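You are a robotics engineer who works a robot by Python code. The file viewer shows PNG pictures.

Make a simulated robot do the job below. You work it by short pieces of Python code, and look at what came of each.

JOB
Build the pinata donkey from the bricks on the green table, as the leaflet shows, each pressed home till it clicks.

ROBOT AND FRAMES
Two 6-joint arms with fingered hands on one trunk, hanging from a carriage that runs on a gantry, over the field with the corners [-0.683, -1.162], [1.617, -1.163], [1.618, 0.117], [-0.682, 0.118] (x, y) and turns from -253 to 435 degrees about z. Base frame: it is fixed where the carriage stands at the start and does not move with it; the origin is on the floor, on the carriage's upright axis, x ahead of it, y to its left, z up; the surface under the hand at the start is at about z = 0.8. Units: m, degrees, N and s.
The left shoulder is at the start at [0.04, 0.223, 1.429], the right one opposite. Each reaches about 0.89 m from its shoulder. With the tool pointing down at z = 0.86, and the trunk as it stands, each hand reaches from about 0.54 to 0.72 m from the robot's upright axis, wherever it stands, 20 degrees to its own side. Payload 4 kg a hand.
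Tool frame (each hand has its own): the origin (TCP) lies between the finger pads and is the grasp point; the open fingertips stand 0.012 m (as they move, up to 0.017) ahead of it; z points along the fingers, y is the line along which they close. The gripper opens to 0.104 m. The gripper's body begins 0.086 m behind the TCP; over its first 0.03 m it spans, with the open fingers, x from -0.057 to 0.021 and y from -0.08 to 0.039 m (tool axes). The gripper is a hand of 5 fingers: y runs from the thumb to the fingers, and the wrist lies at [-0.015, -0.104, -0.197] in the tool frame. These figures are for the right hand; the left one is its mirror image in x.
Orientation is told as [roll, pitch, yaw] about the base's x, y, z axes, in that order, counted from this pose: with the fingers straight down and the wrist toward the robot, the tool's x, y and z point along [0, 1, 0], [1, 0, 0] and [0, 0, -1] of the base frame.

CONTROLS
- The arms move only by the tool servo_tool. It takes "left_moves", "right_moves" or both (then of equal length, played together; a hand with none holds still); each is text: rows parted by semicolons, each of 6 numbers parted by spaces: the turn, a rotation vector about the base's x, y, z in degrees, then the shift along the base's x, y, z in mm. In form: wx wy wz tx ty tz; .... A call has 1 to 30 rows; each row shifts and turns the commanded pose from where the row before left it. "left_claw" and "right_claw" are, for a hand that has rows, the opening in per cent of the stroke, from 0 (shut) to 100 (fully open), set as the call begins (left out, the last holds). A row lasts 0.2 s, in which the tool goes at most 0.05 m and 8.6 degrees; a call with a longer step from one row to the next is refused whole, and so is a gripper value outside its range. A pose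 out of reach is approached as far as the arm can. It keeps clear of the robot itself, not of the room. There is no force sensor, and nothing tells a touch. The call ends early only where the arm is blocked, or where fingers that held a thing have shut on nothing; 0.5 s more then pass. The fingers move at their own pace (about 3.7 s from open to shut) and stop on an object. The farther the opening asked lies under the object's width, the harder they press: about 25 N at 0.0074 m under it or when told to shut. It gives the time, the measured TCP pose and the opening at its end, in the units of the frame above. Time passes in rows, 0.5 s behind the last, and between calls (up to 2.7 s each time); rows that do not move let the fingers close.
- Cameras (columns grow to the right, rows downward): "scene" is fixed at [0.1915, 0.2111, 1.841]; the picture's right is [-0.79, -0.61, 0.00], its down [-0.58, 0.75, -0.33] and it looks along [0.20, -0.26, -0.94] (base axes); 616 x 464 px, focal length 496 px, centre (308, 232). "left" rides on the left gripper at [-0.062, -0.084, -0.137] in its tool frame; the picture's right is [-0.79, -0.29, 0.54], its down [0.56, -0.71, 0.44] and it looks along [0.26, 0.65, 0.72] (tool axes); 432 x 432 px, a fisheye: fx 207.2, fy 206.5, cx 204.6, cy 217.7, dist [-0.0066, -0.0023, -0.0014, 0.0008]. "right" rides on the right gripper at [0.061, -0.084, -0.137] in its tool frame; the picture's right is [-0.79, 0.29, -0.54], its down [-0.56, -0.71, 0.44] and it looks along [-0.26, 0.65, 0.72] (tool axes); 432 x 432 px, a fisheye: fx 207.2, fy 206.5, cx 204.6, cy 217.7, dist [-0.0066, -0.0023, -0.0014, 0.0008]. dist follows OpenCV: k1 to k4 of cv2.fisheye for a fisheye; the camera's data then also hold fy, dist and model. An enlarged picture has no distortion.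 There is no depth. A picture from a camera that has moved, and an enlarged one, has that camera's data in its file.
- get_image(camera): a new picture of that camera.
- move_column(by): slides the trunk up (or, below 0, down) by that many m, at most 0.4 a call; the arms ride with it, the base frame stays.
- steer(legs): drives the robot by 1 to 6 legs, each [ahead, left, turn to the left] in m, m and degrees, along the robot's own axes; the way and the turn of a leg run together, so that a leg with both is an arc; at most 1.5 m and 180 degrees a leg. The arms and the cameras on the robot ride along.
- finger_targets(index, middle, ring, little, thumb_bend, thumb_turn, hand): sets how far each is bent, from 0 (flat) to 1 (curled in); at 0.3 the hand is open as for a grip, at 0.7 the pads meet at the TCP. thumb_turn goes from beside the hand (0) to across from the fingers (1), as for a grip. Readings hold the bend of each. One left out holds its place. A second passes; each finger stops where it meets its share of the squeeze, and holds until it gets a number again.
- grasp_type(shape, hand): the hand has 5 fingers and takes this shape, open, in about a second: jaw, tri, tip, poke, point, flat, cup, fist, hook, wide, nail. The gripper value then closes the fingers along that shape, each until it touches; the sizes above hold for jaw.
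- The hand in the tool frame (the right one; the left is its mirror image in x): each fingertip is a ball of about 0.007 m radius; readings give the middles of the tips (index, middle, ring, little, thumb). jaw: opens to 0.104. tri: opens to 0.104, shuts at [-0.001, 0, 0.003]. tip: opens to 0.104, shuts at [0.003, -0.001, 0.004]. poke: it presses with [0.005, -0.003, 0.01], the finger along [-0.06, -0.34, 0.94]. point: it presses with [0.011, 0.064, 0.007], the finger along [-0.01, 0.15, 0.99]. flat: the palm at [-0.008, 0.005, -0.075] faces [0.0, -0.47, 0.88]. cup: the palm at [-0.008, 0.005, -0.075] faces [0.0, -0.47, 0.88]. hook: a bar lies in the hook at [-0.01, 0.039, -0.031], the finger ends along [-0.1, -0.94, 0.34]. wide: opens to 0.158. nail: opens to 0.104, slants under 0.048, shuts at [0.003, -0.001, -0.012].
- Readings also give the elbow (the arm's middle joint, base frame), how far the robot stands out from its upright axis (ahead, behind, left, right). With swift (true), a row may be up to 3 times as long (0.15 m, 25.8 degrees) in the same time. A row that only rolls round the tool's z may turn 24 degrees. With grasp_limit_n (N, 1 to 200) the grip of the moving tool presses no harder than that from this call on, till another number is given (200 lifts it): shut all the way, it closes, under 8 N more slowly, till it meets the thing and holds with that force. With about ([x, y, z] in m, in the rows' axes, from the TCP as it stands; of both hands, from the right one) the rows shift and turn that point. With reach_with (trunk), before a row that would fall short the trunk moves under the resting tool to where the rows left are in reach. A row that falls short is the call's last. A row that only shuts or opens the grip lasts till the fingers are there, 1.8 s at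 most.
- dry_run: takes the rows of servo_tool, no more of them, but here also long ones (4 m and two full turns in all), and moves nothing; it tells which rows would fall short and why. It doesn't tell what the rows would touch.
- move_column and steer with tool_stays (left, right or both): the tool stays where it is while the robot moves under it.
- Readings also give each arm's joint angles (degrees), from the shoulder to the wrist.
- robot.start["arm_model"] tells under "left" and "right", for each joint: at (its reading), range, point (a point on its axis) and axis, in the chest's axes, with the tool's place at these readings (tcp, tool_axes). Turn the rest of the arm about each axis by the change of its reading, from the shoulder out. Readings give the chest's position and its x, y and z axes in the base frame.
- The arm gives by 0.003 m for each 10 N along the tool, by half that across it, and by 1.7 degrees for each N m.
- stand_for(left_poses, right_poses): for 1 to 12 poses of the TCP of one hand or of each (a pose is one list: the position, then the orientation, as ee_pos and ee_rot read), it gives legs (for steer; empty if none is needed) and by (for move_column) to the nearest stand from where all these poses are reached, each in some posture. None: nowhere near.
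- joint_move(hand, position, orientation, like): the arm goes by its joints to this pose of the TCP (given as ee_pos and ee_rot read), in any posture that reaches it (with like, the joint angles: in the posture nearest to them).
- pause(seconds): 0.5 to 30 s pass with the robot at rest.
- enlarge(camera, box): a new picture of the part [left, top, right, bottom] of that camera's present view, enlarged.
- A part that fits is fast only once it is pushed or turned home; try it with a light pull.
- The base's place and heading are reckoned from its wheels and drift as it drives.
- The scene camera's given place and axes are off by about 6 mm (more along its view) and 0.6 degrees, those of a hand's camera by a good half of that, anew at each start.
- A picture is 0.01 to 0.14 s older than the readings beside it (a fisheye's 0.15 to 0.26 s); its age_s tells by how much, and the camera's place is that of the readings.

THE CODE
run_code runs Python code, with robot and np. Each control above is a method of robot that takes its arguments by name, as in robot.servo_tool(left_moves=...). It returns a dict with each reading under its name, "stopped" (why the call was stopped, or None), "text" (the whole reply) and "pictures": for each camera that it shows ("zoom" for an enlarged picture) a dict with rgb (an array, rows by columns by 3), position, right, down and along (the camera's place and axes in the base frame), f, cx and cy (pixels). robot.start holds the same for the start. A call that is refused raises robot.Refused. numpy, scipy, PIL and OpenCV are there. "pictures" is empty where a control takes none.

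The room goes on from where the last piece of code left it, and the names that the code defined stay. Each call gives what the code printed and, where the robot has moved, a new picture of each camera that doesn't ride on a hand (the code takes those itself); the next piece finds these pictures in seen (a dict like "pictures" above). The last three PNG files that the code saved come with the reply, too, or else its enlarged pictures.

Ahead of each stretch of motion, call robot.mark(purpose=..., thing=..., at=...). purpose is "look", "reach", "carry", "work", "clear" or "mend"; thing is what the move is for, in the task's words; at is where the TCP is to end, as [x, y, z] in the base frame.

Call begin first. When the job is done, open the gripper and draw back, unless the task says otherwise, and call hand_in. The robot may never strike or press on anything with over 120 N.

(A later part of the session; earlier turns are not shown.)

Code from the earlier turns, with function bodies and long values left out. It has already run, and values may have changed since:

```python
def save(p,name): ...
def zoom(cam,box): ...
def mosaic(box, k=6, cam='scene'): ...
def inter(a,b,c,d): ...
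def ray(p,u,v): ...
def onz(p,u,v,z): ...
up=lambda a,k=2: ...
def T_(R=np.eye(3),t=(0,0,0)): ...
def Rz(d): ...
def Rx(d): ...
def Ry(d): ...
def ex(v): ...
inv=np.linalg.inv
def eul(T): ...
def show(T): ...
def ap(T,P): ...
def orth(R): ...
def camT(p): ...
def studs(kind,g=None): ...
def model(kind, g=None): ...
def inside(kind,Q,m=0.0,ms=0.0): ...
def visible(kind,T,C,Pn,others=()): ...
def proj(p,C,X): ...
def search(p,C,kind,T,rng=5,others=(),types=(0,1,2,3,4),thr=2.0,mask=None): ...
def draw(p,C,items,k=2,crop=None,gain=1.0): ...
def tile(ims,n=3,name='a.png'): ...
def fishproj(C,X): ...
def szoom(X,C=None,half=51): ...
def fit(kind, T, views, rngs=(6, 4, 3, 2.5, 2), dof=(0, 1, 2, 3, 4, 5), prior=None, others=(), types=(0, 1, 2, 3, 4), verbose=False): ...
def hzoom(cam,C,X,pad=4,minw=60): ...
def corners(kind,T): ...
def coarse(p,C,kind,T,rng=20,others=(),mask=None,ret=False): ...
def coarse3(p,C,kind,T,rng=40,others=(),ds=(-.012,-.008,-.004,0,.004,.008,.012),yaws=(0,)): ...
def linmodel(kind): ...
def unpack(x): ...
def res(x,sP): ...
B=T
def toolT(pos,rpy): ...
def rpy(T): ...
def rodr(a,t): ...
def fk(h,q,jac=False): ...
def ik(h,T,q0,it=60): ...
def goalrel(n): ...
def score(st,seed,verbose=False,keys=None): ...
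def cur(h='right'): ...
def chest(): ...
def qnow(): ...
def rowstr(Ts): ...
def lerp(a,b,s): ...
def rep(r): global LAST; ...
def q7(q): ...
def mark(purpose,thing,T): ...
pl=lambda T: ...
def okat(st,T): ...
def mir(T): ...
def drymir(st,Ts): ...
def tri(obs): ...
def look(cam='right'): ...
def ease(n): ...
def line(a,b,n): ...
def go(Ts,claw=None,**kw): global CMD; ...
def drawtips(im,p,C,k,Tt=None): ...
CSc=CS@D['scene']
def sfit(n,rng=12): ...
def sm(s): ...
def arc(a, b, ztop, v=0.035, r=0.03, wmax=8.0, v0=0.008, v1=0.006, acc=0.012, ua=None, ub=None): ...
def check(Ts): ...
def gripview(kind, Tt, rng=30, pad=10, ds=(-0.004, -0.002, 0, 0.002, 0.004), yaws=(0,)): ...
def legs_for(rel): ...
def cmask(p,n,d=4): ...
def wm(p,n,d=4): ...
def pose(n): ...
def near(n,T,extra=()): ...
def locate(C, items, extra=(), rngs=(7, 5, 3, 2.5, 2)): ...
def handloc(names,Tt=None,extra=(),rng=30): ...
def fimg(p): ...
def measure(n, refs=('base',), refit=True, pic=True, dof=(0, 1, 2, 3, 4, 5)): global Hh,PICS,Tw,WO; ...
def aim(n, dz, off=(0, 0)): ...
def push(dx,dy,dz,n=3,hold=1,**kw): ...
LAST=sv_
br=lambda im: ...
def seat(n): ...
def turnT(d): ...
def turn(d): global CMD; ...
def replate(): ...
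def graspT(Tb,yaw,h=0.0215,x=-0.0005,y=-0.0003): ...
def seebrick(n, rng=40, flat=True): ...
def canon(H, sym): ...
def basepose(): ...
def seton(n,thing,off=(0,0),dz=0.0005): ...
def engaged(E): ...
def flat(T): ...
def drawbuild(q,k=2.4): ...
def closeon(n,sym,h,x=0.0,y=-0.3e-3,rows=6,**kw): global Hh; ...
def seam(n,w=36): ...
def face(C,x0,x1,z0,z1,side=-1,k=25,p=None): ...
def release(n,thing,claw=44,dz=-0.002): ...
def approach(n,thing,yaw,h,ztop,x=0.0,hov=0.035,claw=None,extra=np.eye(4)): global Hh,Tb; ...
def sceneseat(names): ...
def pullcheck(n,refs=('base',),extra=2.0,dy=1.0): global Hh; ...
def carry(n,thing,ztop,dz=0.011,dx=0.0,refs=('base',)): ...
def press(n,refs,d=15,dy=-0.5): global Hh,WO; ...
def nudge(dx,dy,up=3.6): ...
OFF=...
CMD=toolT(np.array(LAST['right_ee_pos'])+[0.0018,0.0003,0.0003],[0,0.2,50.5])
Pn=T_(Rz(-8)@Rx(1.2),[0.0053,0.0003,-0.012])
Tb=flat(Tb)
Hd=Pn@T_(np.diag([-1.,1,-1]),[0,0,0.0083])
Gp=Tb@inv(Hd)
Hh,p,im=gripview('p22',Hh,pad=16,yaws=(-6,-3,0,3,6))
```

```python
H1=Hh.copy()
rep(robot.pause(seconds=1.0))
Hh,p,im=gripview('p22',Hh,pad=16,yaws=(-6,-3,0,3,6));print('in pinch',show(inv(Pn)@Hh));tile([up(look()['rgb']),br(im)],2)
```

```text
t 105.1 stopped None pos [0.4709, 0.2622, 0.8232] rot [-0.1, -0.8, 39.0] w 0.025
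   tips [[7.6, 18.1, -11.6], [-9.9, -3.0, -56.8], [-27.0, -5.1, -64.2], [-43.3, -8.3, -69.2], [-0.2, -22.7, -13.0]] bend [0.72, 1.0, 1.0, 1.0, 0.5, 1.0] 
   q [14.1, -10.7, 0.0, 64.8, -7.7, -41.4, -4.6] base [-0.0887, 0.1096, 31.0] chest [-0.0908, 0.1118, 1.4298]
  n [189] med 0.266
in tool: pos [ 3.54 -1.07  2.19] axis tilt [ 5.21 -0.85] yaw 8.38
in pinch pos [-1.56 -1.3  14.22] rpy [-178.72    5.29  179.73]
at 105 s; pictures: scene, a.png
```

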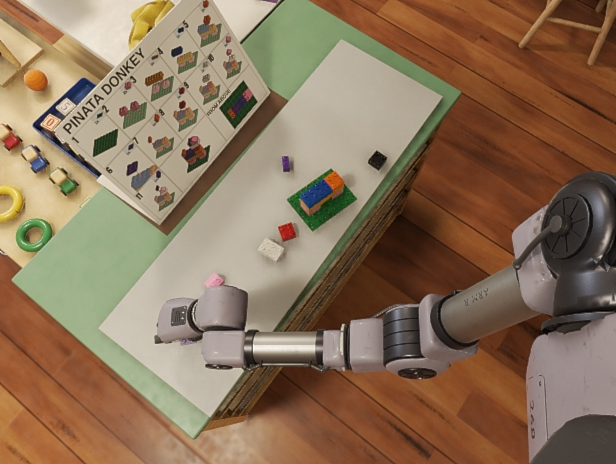

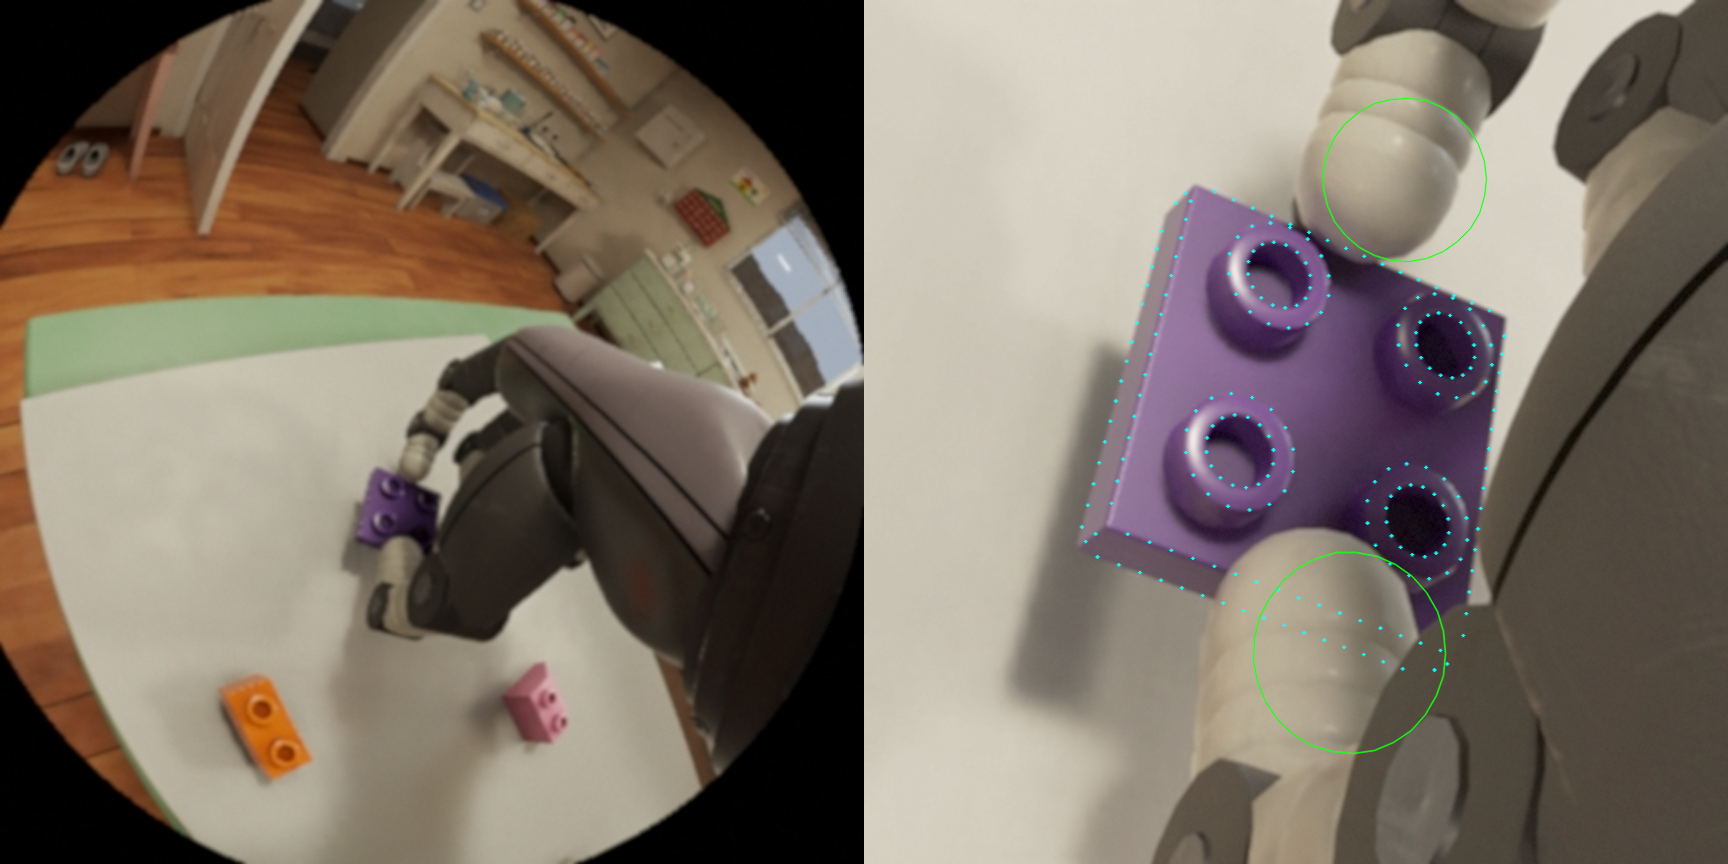

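```python
def carry(n,thing,ztop,dz=0.011,dx=0.0,refs=('base',),v=0.04):
    Tgt=T_(t=-OFF)@B['base']@goalrel(n)@inv(Hh);Hov=T_(t=B['base'][:3,:3]@[dx,0,dz])@Tgt
    Ts=arc(CMD,Hov,ztop,v=v,r=0.025)+[Hov]*3
    if check(Ts):
        mark('carry',thing,Tgt);r=go(Ts)
        if r['stopped'] is None: return measure(n,refs)
        tile([up(look()['rgb'])])
OFF=np.array([-0.0003,-0.0004,-0.0002])
E=carry('saddle','purple 2x2 plate',0.903,refs=('base','blue'),v=0.032)
```

```text
21 rows: right hand would fall short: row 2, 3 (row 2: the arm would meet the robot's body; short by 0.022 m and 0.0 degrees; another posture of the arm reaches the last pose; with reach_with the robot looks for a place from which the rows are in reach) | sv min 0.074 j2 min -12 err 0.0000
at 105 s; pictures: scene
```

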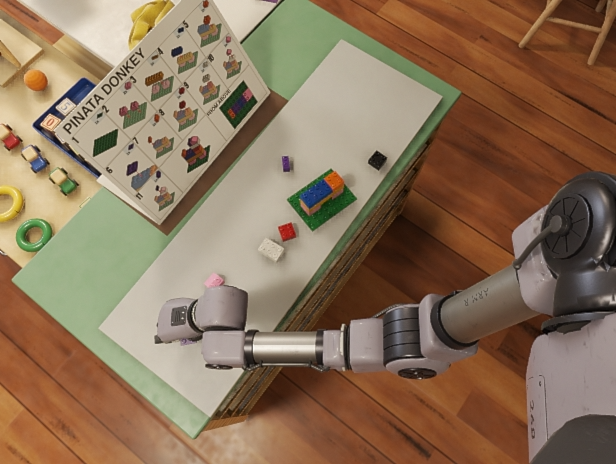

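```python
def carry(n,thing,ztop,dz=0.011,dx=0.0,refs=('base',),v=0.04,ua=None):
    Tgt=T_(t=-OFF)@B['base']@goalrel(n)@inv(Hh);Hov=T_(t=B['base'][:3,:3]@[dx,0,dz])@Tgt
    Ts=arc(CMD,Hov,ztop,v=v,r=0.025,ua=ua)+[Hov]*3
    if check(Ts):
        mark('carry',thing,Tgt);r=go(Ts)
        if r['stopped'] is None: return measure(n,refs)
        tile([up(look()['rgb'])])
E=carry('saddle','purple 2x2 plate',0.903,refs=('base','blue'),v=0.032,ua=(0,-0.8,0.6))
```

```text
19 rows: every row is in reach | sv min 0.075 j2 min -10 err 0.0000
t 109.0 stopped None pos [0.4397, -0.1341, 0.8825] rot [4.9, 1.1, -23.8] w 0.025
   tips [[8.5, 18.5, -11.3], [-9.9, -3.0, -56.8], [-27.0, -5.1, -64.2], [-43.1, -8.0, -69.8], [1.5, -21.8, -13.1]] bend [0.71, 1.0, 1.0, 1.0, 0.5, 1.0] 
   q [-26.4, 29.2, 0.0, 103.8, -7.9, -58.5, 77.6] base [-0.0887, 0.1096, 31.0] chest [-0.0909, 0.1119, 1.4298]
   cmd [ 0.441  -0.1329  0.8836] [  5.21   0.85 -23.9 ] off mm [-1.3 -1.2 -1.1] deg [-0.18  0.36  0.1 ]
  n [176] med 0.228
  locate n [767] med 0.289
  locate n [703, 156] med 0.198
  locate n [708, 158, 0, 86] med 0.217
  in tool pos [ 3.6  -0.34  2.46] rpy [177.7   11.77 172.12]
  tool seen [ 0.4391 -0.132   0.8834] [  5.04   1.03 -23.71] minus cmd [-1.9  0.9 -0.1]
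  hand  view, from goal pos [-0.79 -1.21 10.78] rpy [-2.64 -6.63 -0.28]
  scene view, from goal [-0.9  -1.24 10.78] 117 | plate moved pos [0.68 0.39 0.  ] rpy [ 0.    0.   -0.06]
at 109 s; pictures: scene, a.png
```

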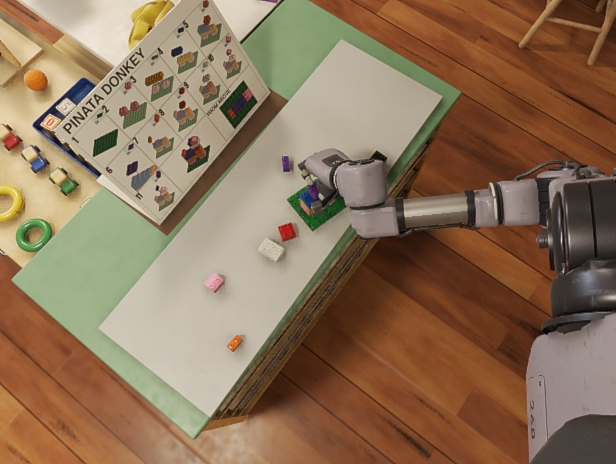

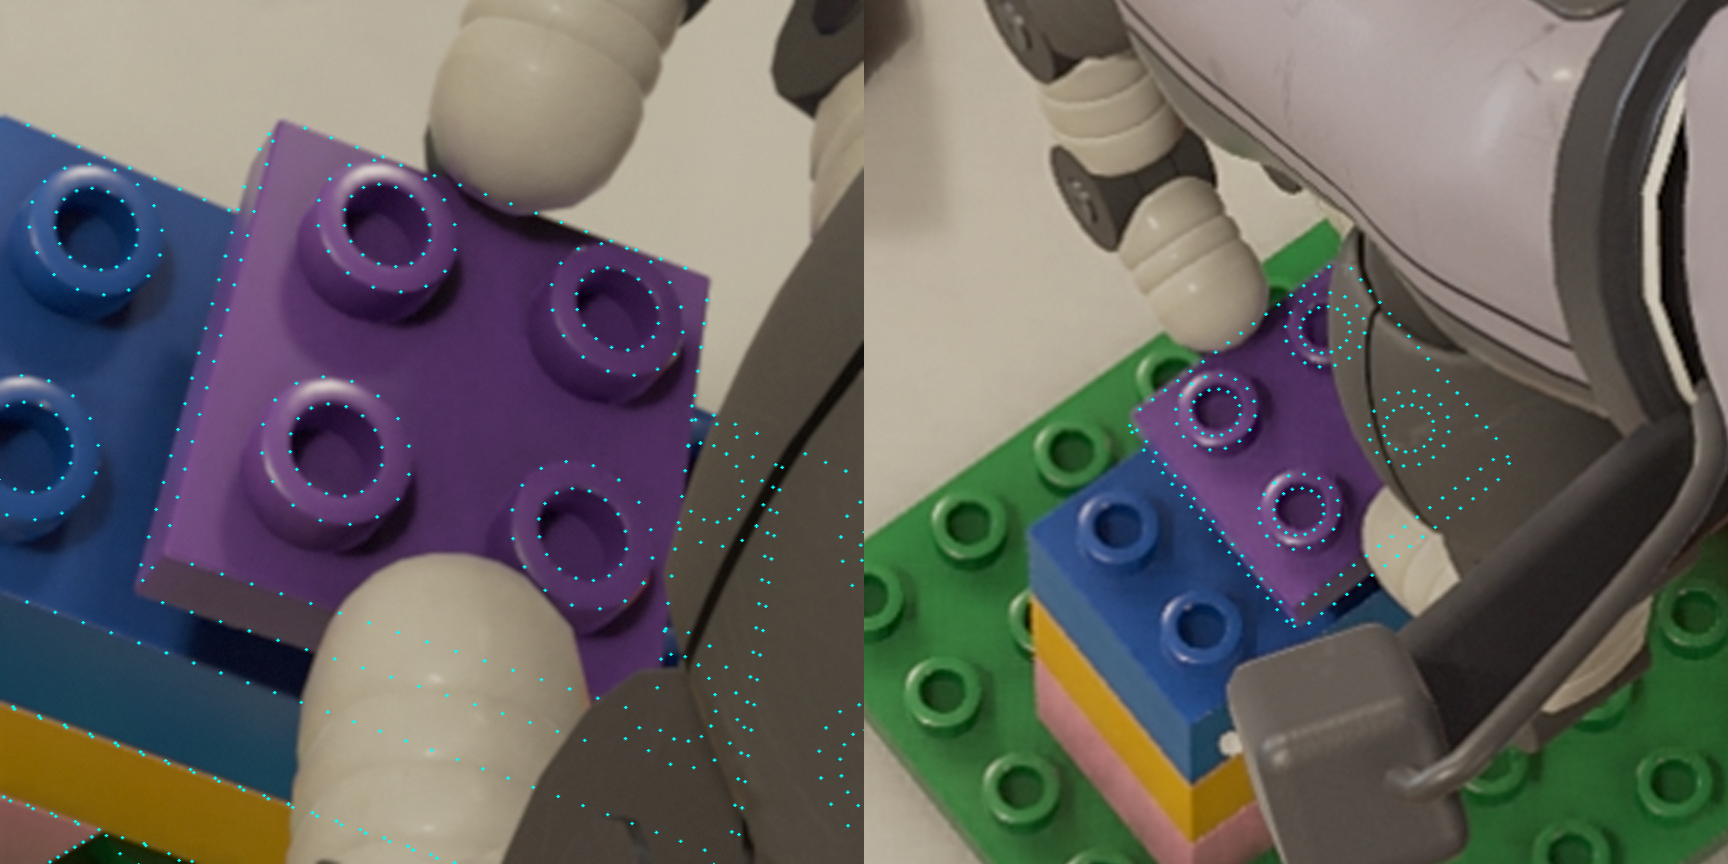

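```python
refs=('base','blue')
Hm=Hh.copy()
hinge=T_(t=[0,0,0.004])
Hh=Hm@hinge@T_(Ry(4.0))@inv(hinge)
a=[aim('saddle',z) for z in (0.009,0.0075,0.0075,0.0075)]
mark('work','purple 2x2 plate',aim('saddle',0));go(a)
Hh=Hm;E=measure('saddle',refs)
print('hinge point from goal',ap(E,[0,0,0.004])*1000)
```

```text
t 110.1 stopped None pos [0.4408, -0.1349, 0.8799] rot [8.0, -1.3, -23.3] w 0.0251
   tips [[8.5, 18.5, -11.3], [-9.9, -3.0, -56.8], [-27.0, -5.1, -64.2], [-43.1, -8.0, -69.8], [1.5, -21.8, -13.1]] bend [0.71, 1.0, 1.0, 1.0, 0.5, 1.0] 
   q [-28.4, 29.5, 0.0, 102.4, -11.0, -52.3, 81.9] base [-0.0887, 0.1096, 31.0] chest [-0.0908, 0.1119, 1.4298]
   cmd [ 0.4418 -0.1343  0.8801] [  8.17  -1.4  -23.39] off mm [-1.  -0.6 -0.2] deg [-0.12  0.16  0.08]
  n [181] med 0.216
  locate n [733] med 0.206
  locate n [739, 143] med 0.207
  locate n [738, 143, 0, 78] med 0.218
  in tool pos [ 3.59 -0.3   2.55] rpy [177.64  11.9  172.12]
  tool seen [ 0.4404 -0.1337  0.8799] [  8.14  -1.32 -23.2 ] minus cmd [-1.4  0.6 -0.2]
  hand  view, from goal pos [0.44 0.64 7.39] rpy [ 0.07 -4.02 -0.01]
  scene view, from goal [0.22 0.69 7.39] 157 | plate moved pos [0.69 0.38 0.  ] rpy [ 0.    0.   -0.06]
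hinge point from goal [ 0.1649  0.634  11.3778]
at 110 s; pictures: scene, a.png
```

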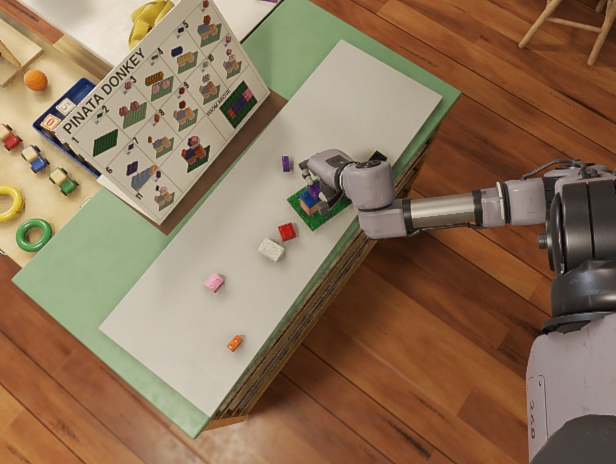

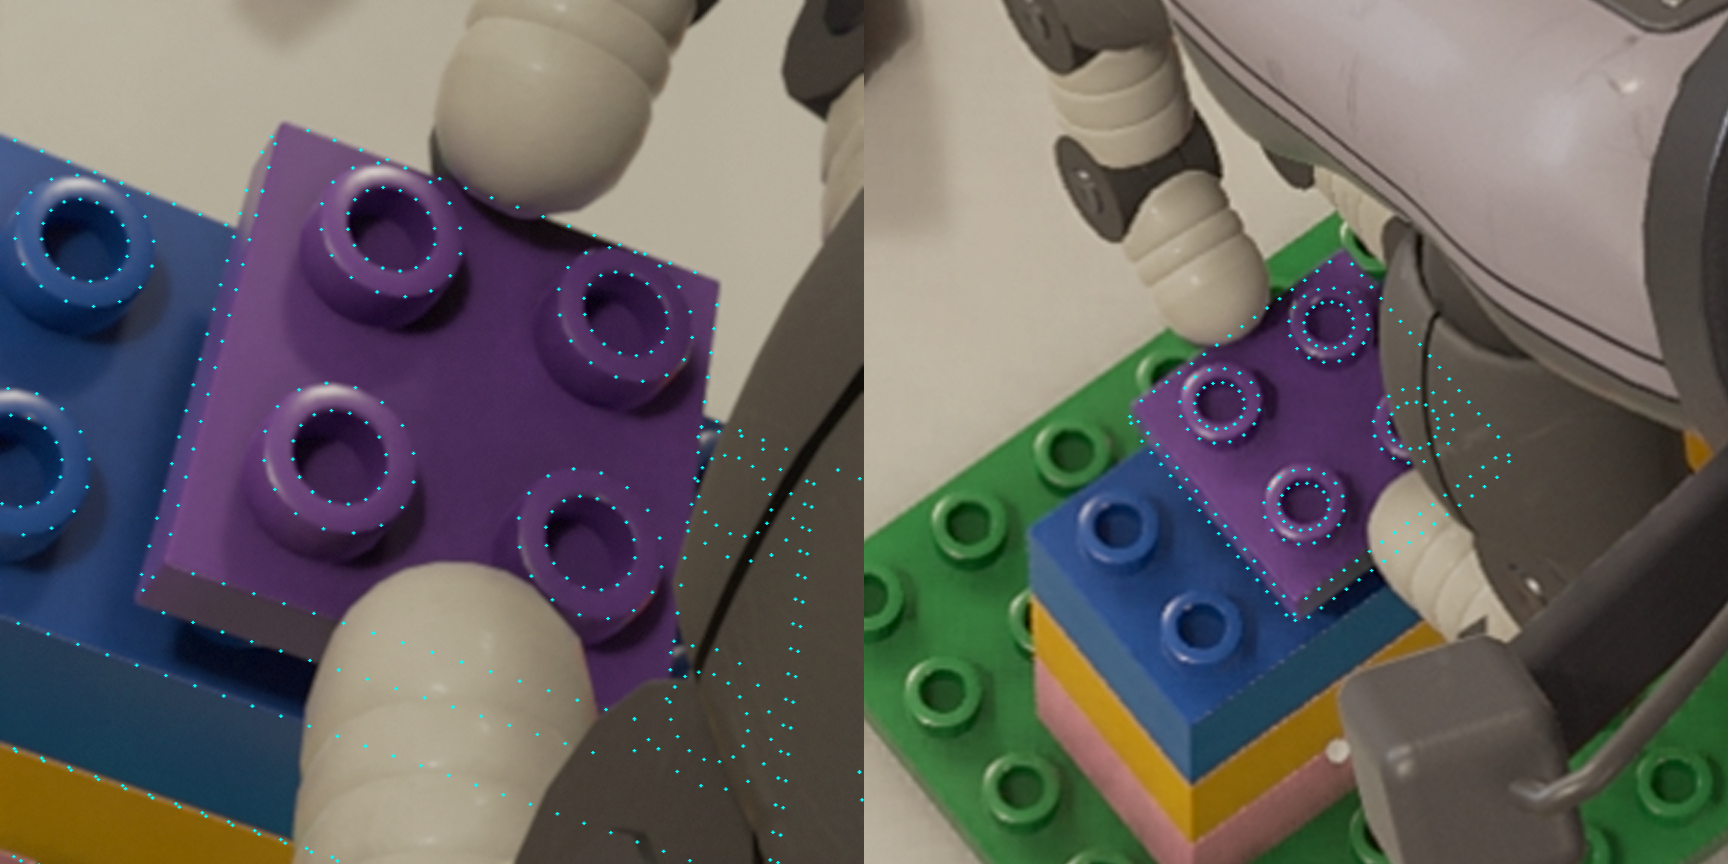

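```python
B['base']=B['base']@T_(Rz(-0.06),[0.00069,0.00038,0])
Rb=B['base'][:3,:3];f=lambda x,y,z:T_(t=Rb@np.array([x,y,z])/1000)@CMD
go([f(-.15,-.6,-.7),f(-.15,-.6,-1.5),f(-.15,-.6,-3),f(-.15,-.6,-4.5),f(-.15,-.6,-6),f(-.15,-.6,-6)])
Hh=Hh@hinge@T_(Ry(3.5))@inv(hinge)
E=measure('saddle',refs)
```

```text
t 111.5 stopped None pos [0.4404, -0.1333, 0.8752] rot [8.0, -1.3, -23.3] w 0.0261
   tips [[8.7, 18.0, -12.2], [-9.9, -3.0, -56.8], [-27.0, -5.1, -64.2], [-43.1, -8.0, -69.8], [-0.3, -22.1, -12.6]] bend [0.72, 1.0, 1.0, 1.0, 0.5, 1.0] 
   q [-27.9, 28.8, 0.0, 101.5, -11.5, -51.6, 81.7] base [-0.0888, 0.1096, 31.0] chest [-0.0908, 0.1118, 1.4299]
   cmd [ 0.4413 -0.134   0.8741] [  8.17  -1.4  -23.39] off mm [-0.9  0.7  1.1] deg [-0.12  0.16  0.08]
  n [188] med 0.228
  locate n [772] med 0.187
  locate n [732, 148] med 0.204
  locate n [730, 146, 0, 86] med 0.218
  in tool pos [ 3.4  -0.51  2.12] rpy [-179.92    7.79  171.68]
  tool seen [ 0.4405 -0.1338  0.8753] [  8.18  -1.33 -23.46] minus cmd [-0.8  0.2  1.2]
  hand  view, from goal pos [0.   0.12 3.15] rpy [2.58 0.12 0.4 ]
  scene view, from goal [-0.06  0.12  3.15] 160 | plate moved pos [ 0.06 -0.21  0.  ] rpy [0.  0.  0.2]
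at 112 s; pictures: scene, a.png
```

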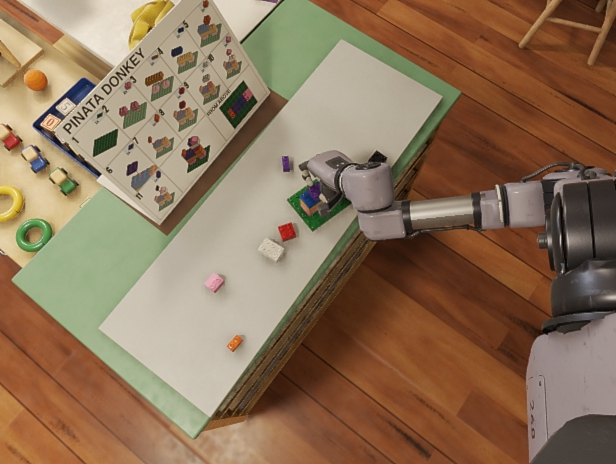

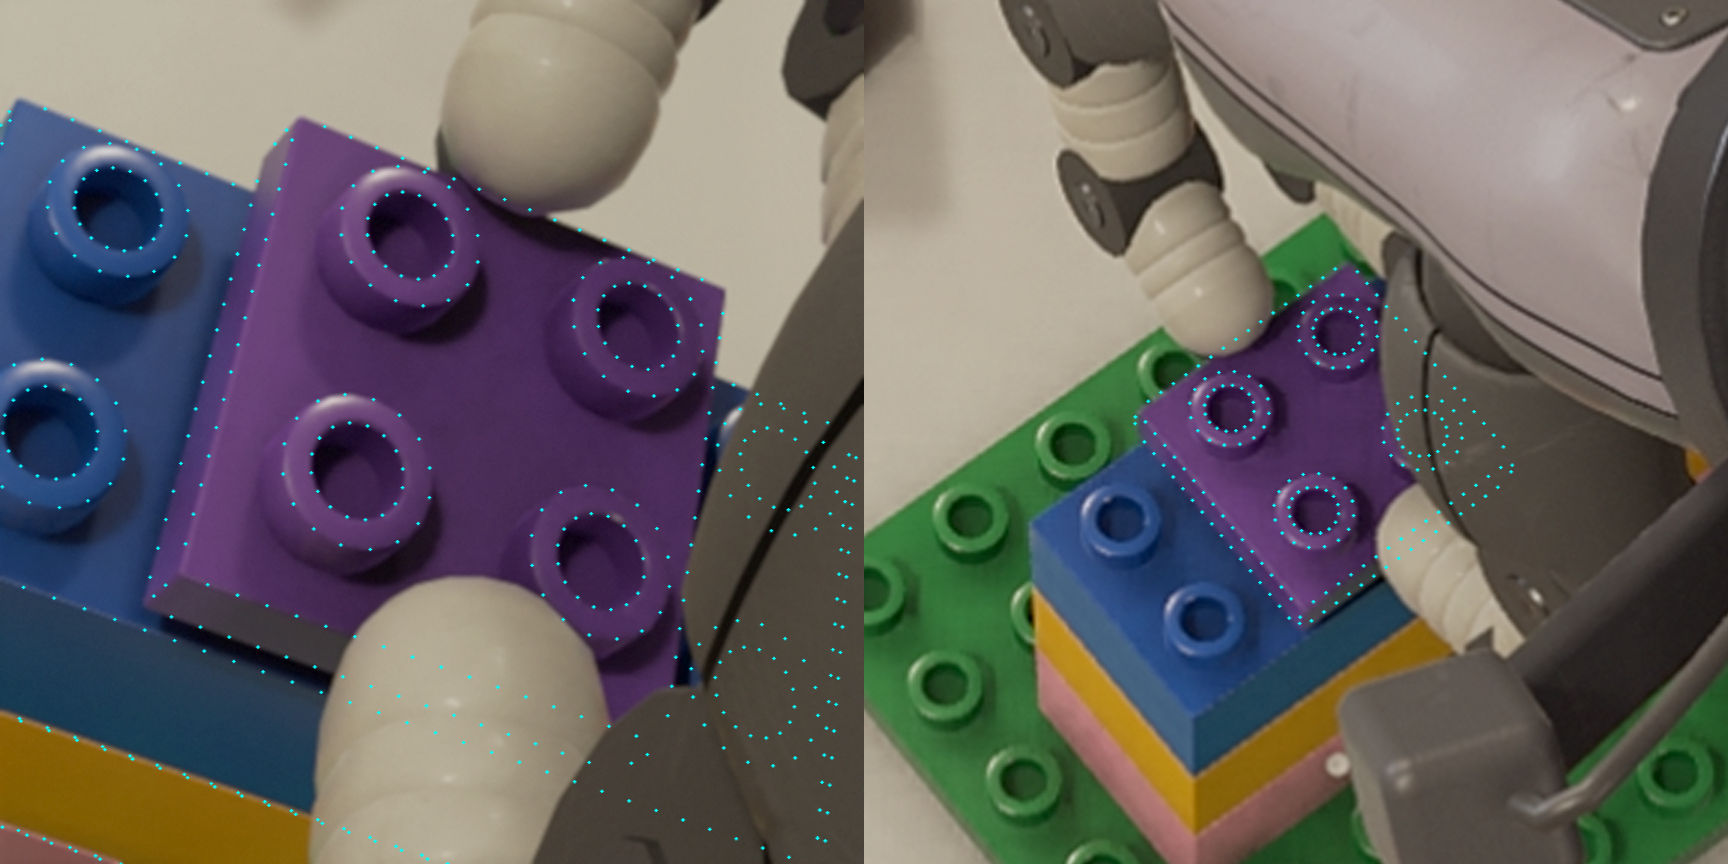

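```python
push(0,0,-4,n=2,hold=0,grasp_limit_n=10)
push(0,-0.3,-11,n=5,hold=2,grasp_limit_n=200)
Hh=T_(t=[0,-0.0005,-0.002])@Hh;WO=T_(t=[0.001,0,0.009])
try: E=measure('saddle',refs);g=seat('saddle')
finally: WO=np.eye(4)
```

```text
t 112.2 stopped None pos [0.44, -0.1345, 0.8727] rot [8.2, -1.4, -23.4] w 0.0261
   tips [[8.7, 18.0, -12.2], [-10.2, -3.2, -57.6], [-26.5, -3.9, -64.7], [-43.0, -6.0, -69.8], [-0.3, -22.1, -12.6]] bend [0.72, 1.0, 1.0, 1.0, 0.5, 1.0] 
   q [-27.7, 28.4, 0.0, 100.8, -11.8, -51.1, 81.6] base [-0.0888, 0.1096, 31.0] chest [-0.0908, 0.1117, 1.4299]
   cmd [ 0.4413 -0.134   0.8701] [  8.17  -1.4  -23.39] off mm [-1.3 -0.5  2.6] deg [ 0.03 -0.01 -0.01]
t 113.7 stopped None pos [0.44, -0.1338, 0.8691] rot [8.1, -1.5, -23.1] w 0.028
   tips [[8.7, 18.0, -12.2], [-10.2, -3.2, -57.6], [-26.5, -3.9, -64.7], [-43.4, -7.0, -71.3], [0.4, -21.9, -15.0]] bend [0.72, 1.0, 1.0, 1.0, 0.5, 1.0] 
   q [-27.5, 27.9, 0.0, 100.2, -12.4, -50.4, 81.7] base [-0.0888, 0.1096, 31.0] chest [-0.0906, 0.1113, 1.4299]
   cmd [ 0.441  -0.1339  0.8591] [  8.17  -1.4  -23.39] off mm [-1.   0.1 10. ] deg [-0.11 -0.06  0.28]
  n [174] med 0.197
  locate n [757] med 0.179
  locate n [734, 141] med 0.196
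  locate n [736, 142, 0, 86] med 0.213
  in tool pos [ 3.5  -0.67  0.23] rpy [177.32   8.05 171.66]
  tool seen [ 0.4408 -0.1336  0.8701] [  8.39  -1.59 -23.42] minus cmd [-0.2  0.3 11. ]
  hand  view, from goal pos [-0.05  0.13 -0.19] rpy [0.11 0.02 0.46]
  scene view, from goal [-0.18  0.2  -0.19] 160 | plate moved pos [ 0.01 -0.06  0.  ] rpy [0.  0.  0.2]
  seat: gap -0.13 mm | with tilt pos [ 0.03 -0.02 -0.13] rpy [-0.37 -0.39  0.  ]
at 114 s; pictures: scene, a.png
```

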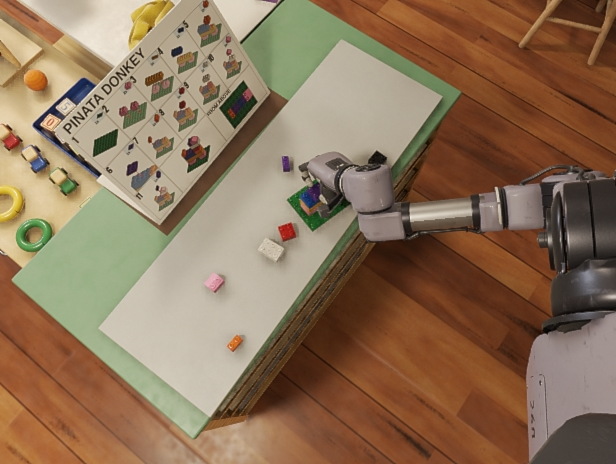

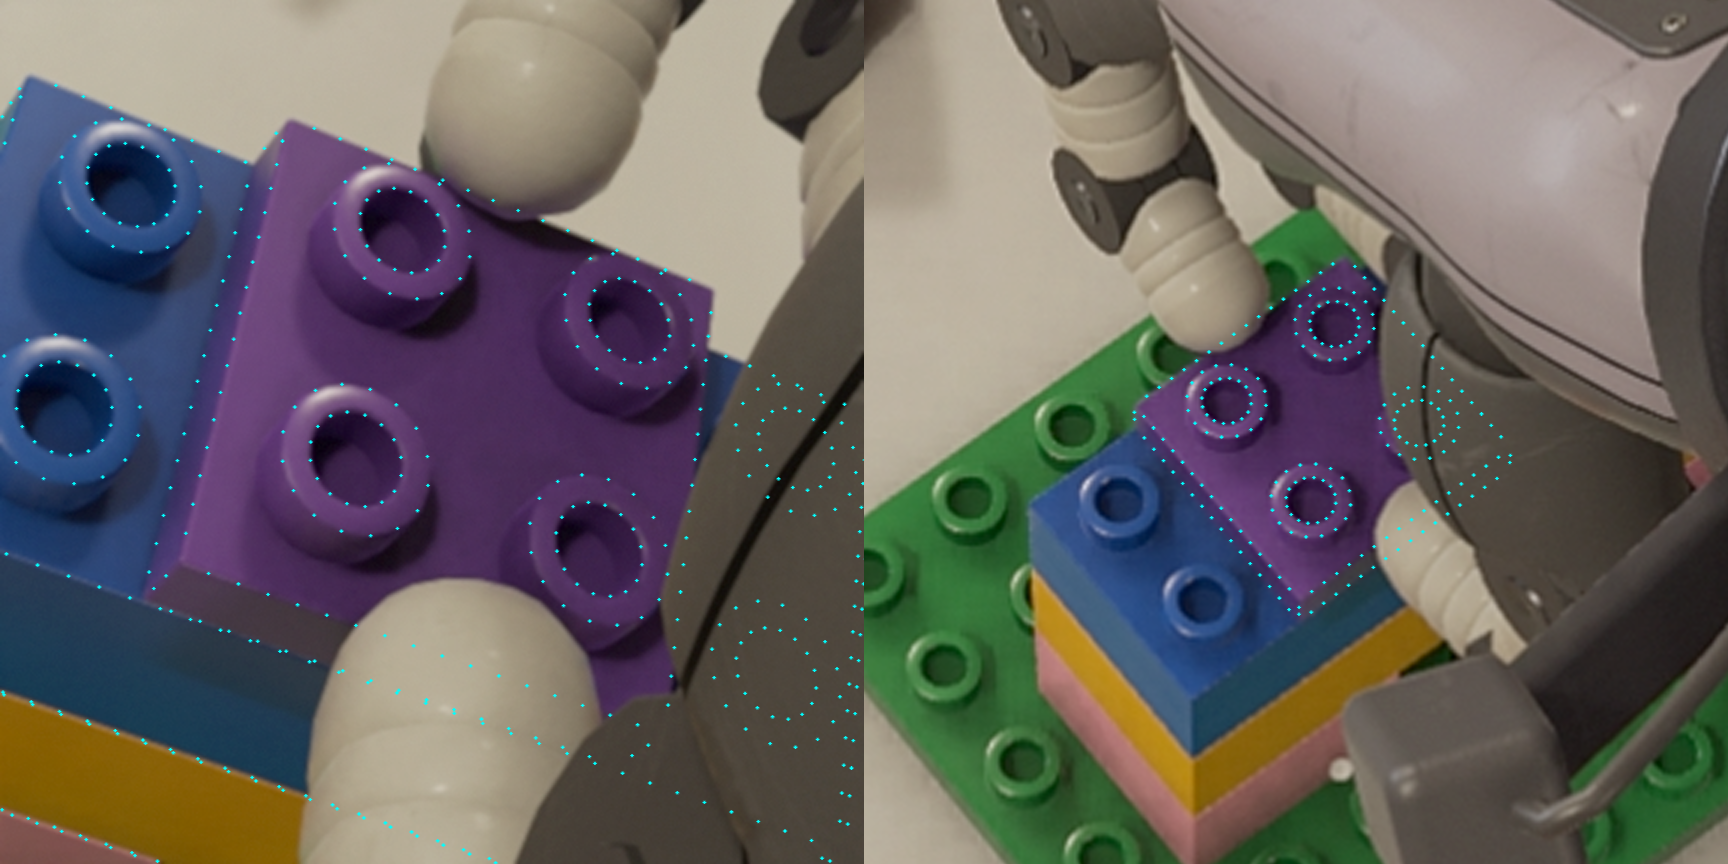

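```python
Hh=T_(t=[0,0,0.001])@Hh
g=pullcheck('saddle',refs,extra=2.0,dy=0.5)
if g<0.0005 and LAST['stopped'] is None:
    release('saddle','purple 2x2 plate',claw=44,dz=-0.0012)
    mark('reach','orange 1x2 brick (tail)',B['tail'][:3,3]+[0,0,0.019])
    rep(robot.grasp_type(shape='tip',hand='right'))
    T3,k_,_=sfit('tail');print(k_,(T3-B['tail'])[:3,3])
    Pt=T_(Rz(-8.5),[0.0049,-0.0002,0])
    Gp=graspT(B['tail'],-90,h=0.019,x=0,y=0)@inv(Pt);print(rpy(Gp));Hov=T_(t=[0,0,0.035])@Gp
    Ts=arc(CMD,Hov,0.918,v=0.045,v1=0.008,r=0.025)+[Hov]*2
    check(Ts+[Gp])
tile([up(look()['rgb'])])
```

```text
t 114.7 stopped None pos [0.4393, -0.1349, 0.8705] rot [8.0, -1.1, -23.4] w 0.0249
   tips [[7.7, 18.1, -10.4], [-10.2, -3.2, -57.6], [-26.5, -3.9, -64.7], [-43.4, -7.0, -71.3], [-0.2, -22.1, -13.0]] bend [0.71, 1.0, 1.0, 1.0, 0.5, 1.0] 
   q [-27.7, 28.4, 0.0, 100.8, -11.6, -51.3, 81.6] base [-0.0887, 0.1096, 31.0] chest [-0.0907, 0.1118, 1.4295]
   cmd [ 0.4415 -0.134   0.8721] [  8.17  -1.4  -23.39] off mm [-2.2 -0.9 -1.6] deg [-0.04  0.35 -0.02]
  n [179] med 0.222
  locate n [762] med 0.202
  locate n [729, 143] med 0.206
  locate n [728, 143, 0, 84] med 0.22
  in tool pos [ 3.42 -0.71  1.64] rpy [177.71   7.94 171.53]
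  tool seen [ 0.4407 -0.1337  0.8716] [  8.14  -1.16 -23.6 ] minus cmd [-0.8  0.3 -0.5]
  hand  view, from goal pos [-0.09  0.07 -0.11] rpy [ 0.06 -0.06  0.4 ]
  scene view, from goal [-0.15  0.09 -0.11] 160 | plate moved pos [ 0.01 -0.02  0.  ] rpy [0.  0.  0.2]
  seat: gap -0.15 mm | with tilt pos [ 0.03 -0.03 -0.15] rpy [-0.44 -0.51  0.  ]
   plate lifted by about 0.5 mm
t 115.8 stopped None pos [0.4401, -0.1339, 0.8695] rot [8.0, -1.2, -23.3] w 0.0405
   tips [[8.1, 27.8, -10.8], [-10.2, -4.3, -55.3], [-27.4, -6.0, -63.2], [-43.2, -7.2, -68.3], [-0.2, -29.5, -12.6]] bend [0.64, 0.98, 1.0, 1.0, 0.4, 1.0] 
   q [-27.6, 28.3, 0.0, 100.5, -11.8, -50.9, 81.5] base [-0.0887, 0.1096, 31.0] chest [-0.0908, 0.1118, 1.4298]
   cmd [ 0.4415 -0.134   0.8709] [  8.17  -1.4  -23.39] off mm [-1.4  0.1 -1.4] deg [-0.08  0.25  0.08]
t 116.7 stopped None pos [0.4402, -0.1338, 0.8696] rot [8.0, -1.2, -23.3] w 0.097
   tips [[11.2, 57.4, 2.6], [-10.3, -2.4, -46.8], [-25.7, -7.0, -55.9], [-42.7, -8.4, -61.7], [-0.1, -57.8, 1.3]] bend [0.31, 0.93, 0.95, 0.96, 0.36, 0.98] 
   q [-27.6, 28.3, 0.0, 100.5, -11.8, -50.9, 81.5] base [-0.0887, 0.1096, 31.0] chest [-0.0908, 0.1118, 1.4298]
128 [ 0.0005 -0.0008  0.    ]
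[ 0.      0.     78.4224]
21 rows: every row is in reach | sv min 0.083 j2 min -5 err 0.0000
at 117 s; pictures: scene, a.png
```

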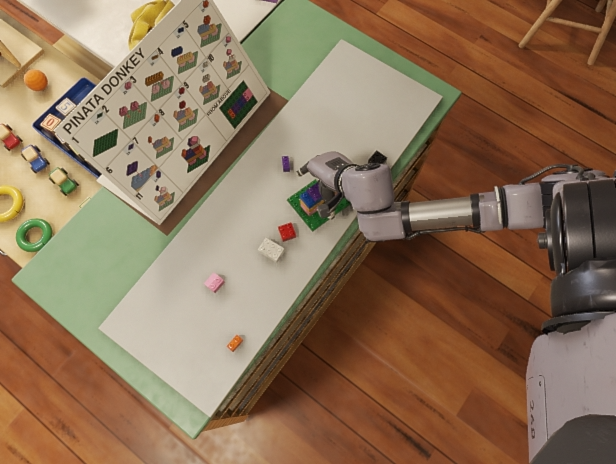

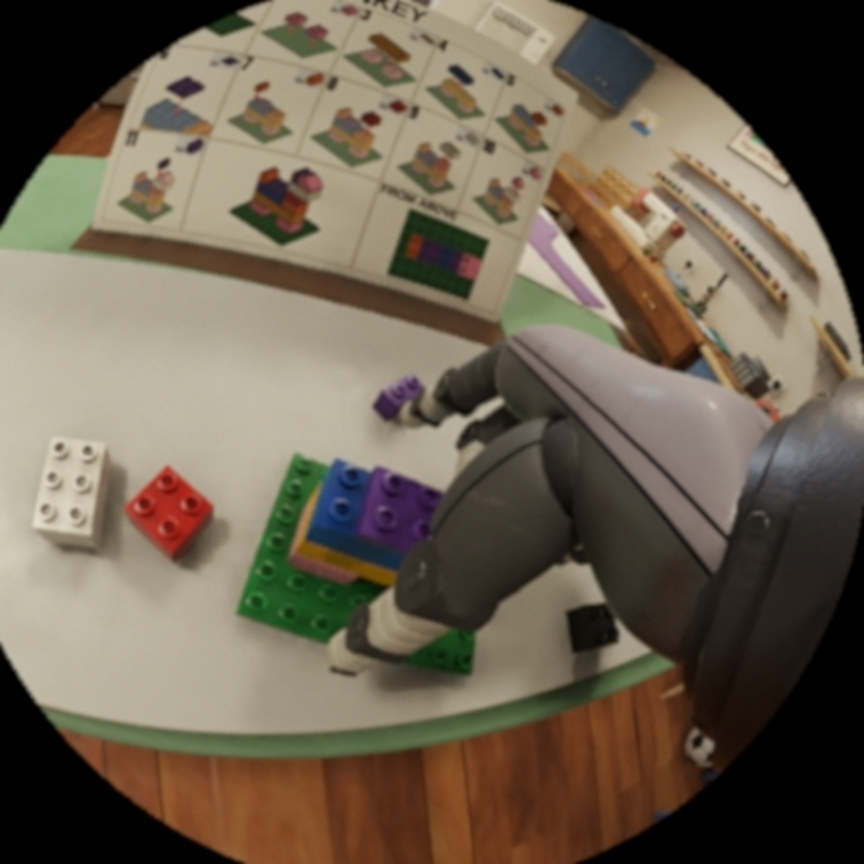

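```python
for n in ('tail','red','white','slope','ear'):
    T3,k_,_=sfit(n);print(n,k_,np.round((T3-B[n])[:3,3]*1000,2));B[n]=T3
go(Ts,claw=43)
q=replate();Tb,im=seebrick('tail')
Hh,p,im=gripview('b12',inv(CMD)@Tb,pad=30)
tile([drawbuild(q),br(im)],2)
```

```text
tail 128 [ 0.55 -0.76  0.  ]
red 242 [ 0.43 -0.76  0.  ]
white 339 [ 0.47 -0.77  0.  ]
slope 196 [ 0.52 -0.81  0.  ]
ear 134 [ 0.36 -0.82  0.  ]
t 121.2 stopped None pos [0.3905, 0.2161, 0.8594] rot [-0.3, 0.2, 78.5] w 0.0438
   tips [[8.1, 28.6, 3.8], [-9.7, -3.6, -47.3], [-25.8, -7.2, -54.1], [-42.4, -10.3, -61.5], [-0.5, -30.0, 3.6]] bend [0.53, 0.93, 0.95, 0.96, 0.54, 1.0] 
   q [3.7, -5.2, 0.0, 91.2, 22.6, -70.2, -51.2] base [-0.0887, 0.1096, 31.0] chest [-0.0908, 0.1118, 1.4298]
   cmd [0.3918 0.2168 0.8604] [ 0.    0.   78.42] off mm [-1.3 -0.7 -1. ] deg [-0.26 -0.25  0.08]
  n [1148] med 0.158
plate moved pos [-0.06  0.03  0.  ] rpy [0.   0.   0.22] now pos [ 437.15 -145.55  806.42] rpy [   0.      0.   -105.39]
  n [155] med 0.272
tail seen pos [384.9  216.33 806.77] rpy [ -0.22  -0.57 176.74] | expected pos [387.51 216.8  806.42] rpy [  0.     0.   176.88]
  n [151] med 0.113
in tool: pos [ 6.62 -1.76 53.86] axis tilt [-0.43 -0.03] yaw 8.3
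at 121 s; pictures: scene, a.png
```

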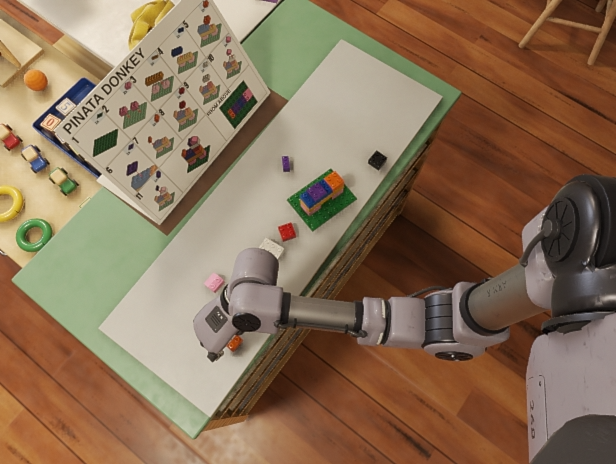

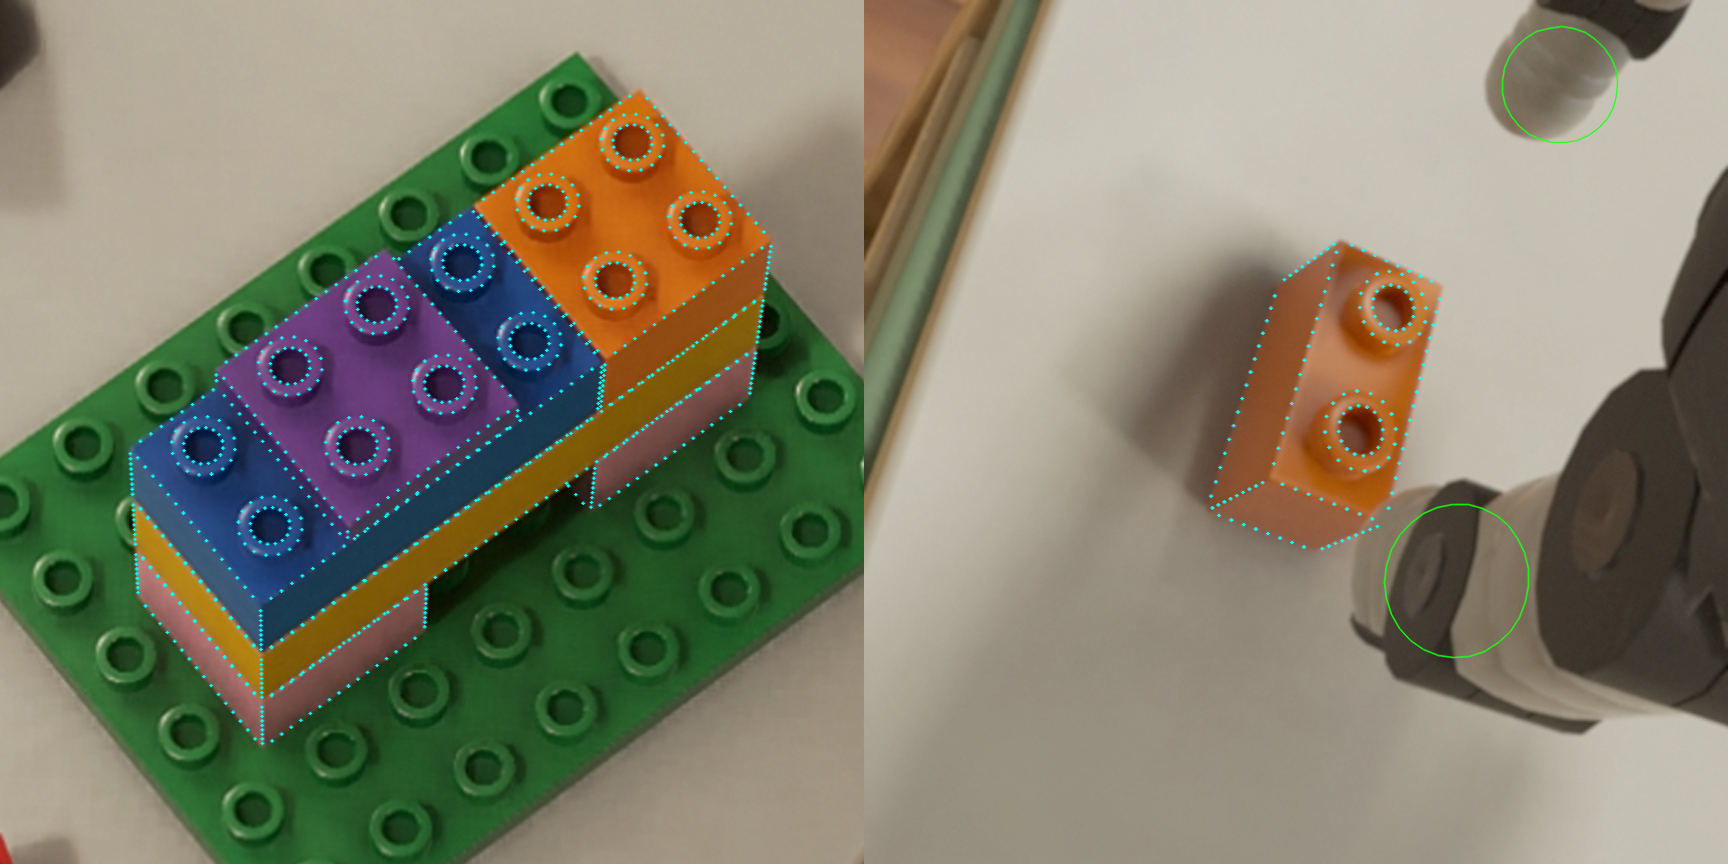

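```python
Pt=T_(Rz(-8.5),[0.0047,-0.0002,0])
Tb=flat(CMD@Hh);Gp=graspT(Tb,-90,h=0.0195,x=0,y=0)@inv(Pt)
go(line(CMD,Gp,4)+[Gp]*2)
Hh,p,im=gripview('b12',inv(CMD)@Tb,pad=18);print('in pinch',show(inv(Pt)@Hh))
ps=szoom(B['tail'][:3,3],CSc)
tile([br(im),up(br(ps['rgb']),3)[696-432:696+432,924-432:924+432]],2)
```

```text
t 122.5 stopped None pos [0.389, 0.215, 0.8258] rot [-0.3, 0.2, 78.5] w 0.0438
   tips [[8.1, 28.6, 3.8], [-9.7, -3.6, -47.3], [-25.8, -7.2, -54.1], [-42.4, -10.3, -61.5], [-0.5, -30.0, 3.6]] bend [0.53, 0.93, 0.95, 0.96, 0.54, 1.0] 
   q [4.1, -4.7, 0.0, 84.7, 24.1, -64.5, -53.8] base [-0.0887, 0.1096, 31.0] chest [-0.0908, 0.1119, 1.4298]
   cmd [0.3896 0.2156 0.8261] [ 0.    0.   78.22] off mm [-0.6 -0.6 -0.3] deg [-0.26 -0.25  0.28]
  n [149] med 0.149
in tool: pos [ 4.39  0.13 19.13] axis tilt [-0.45 -0.26] yaw 8.44
in pinch pos [-0.36  0.28 19.13] rpy [179.67   0.4    0.06]
at 123 s; pictures: scene, a.png
```

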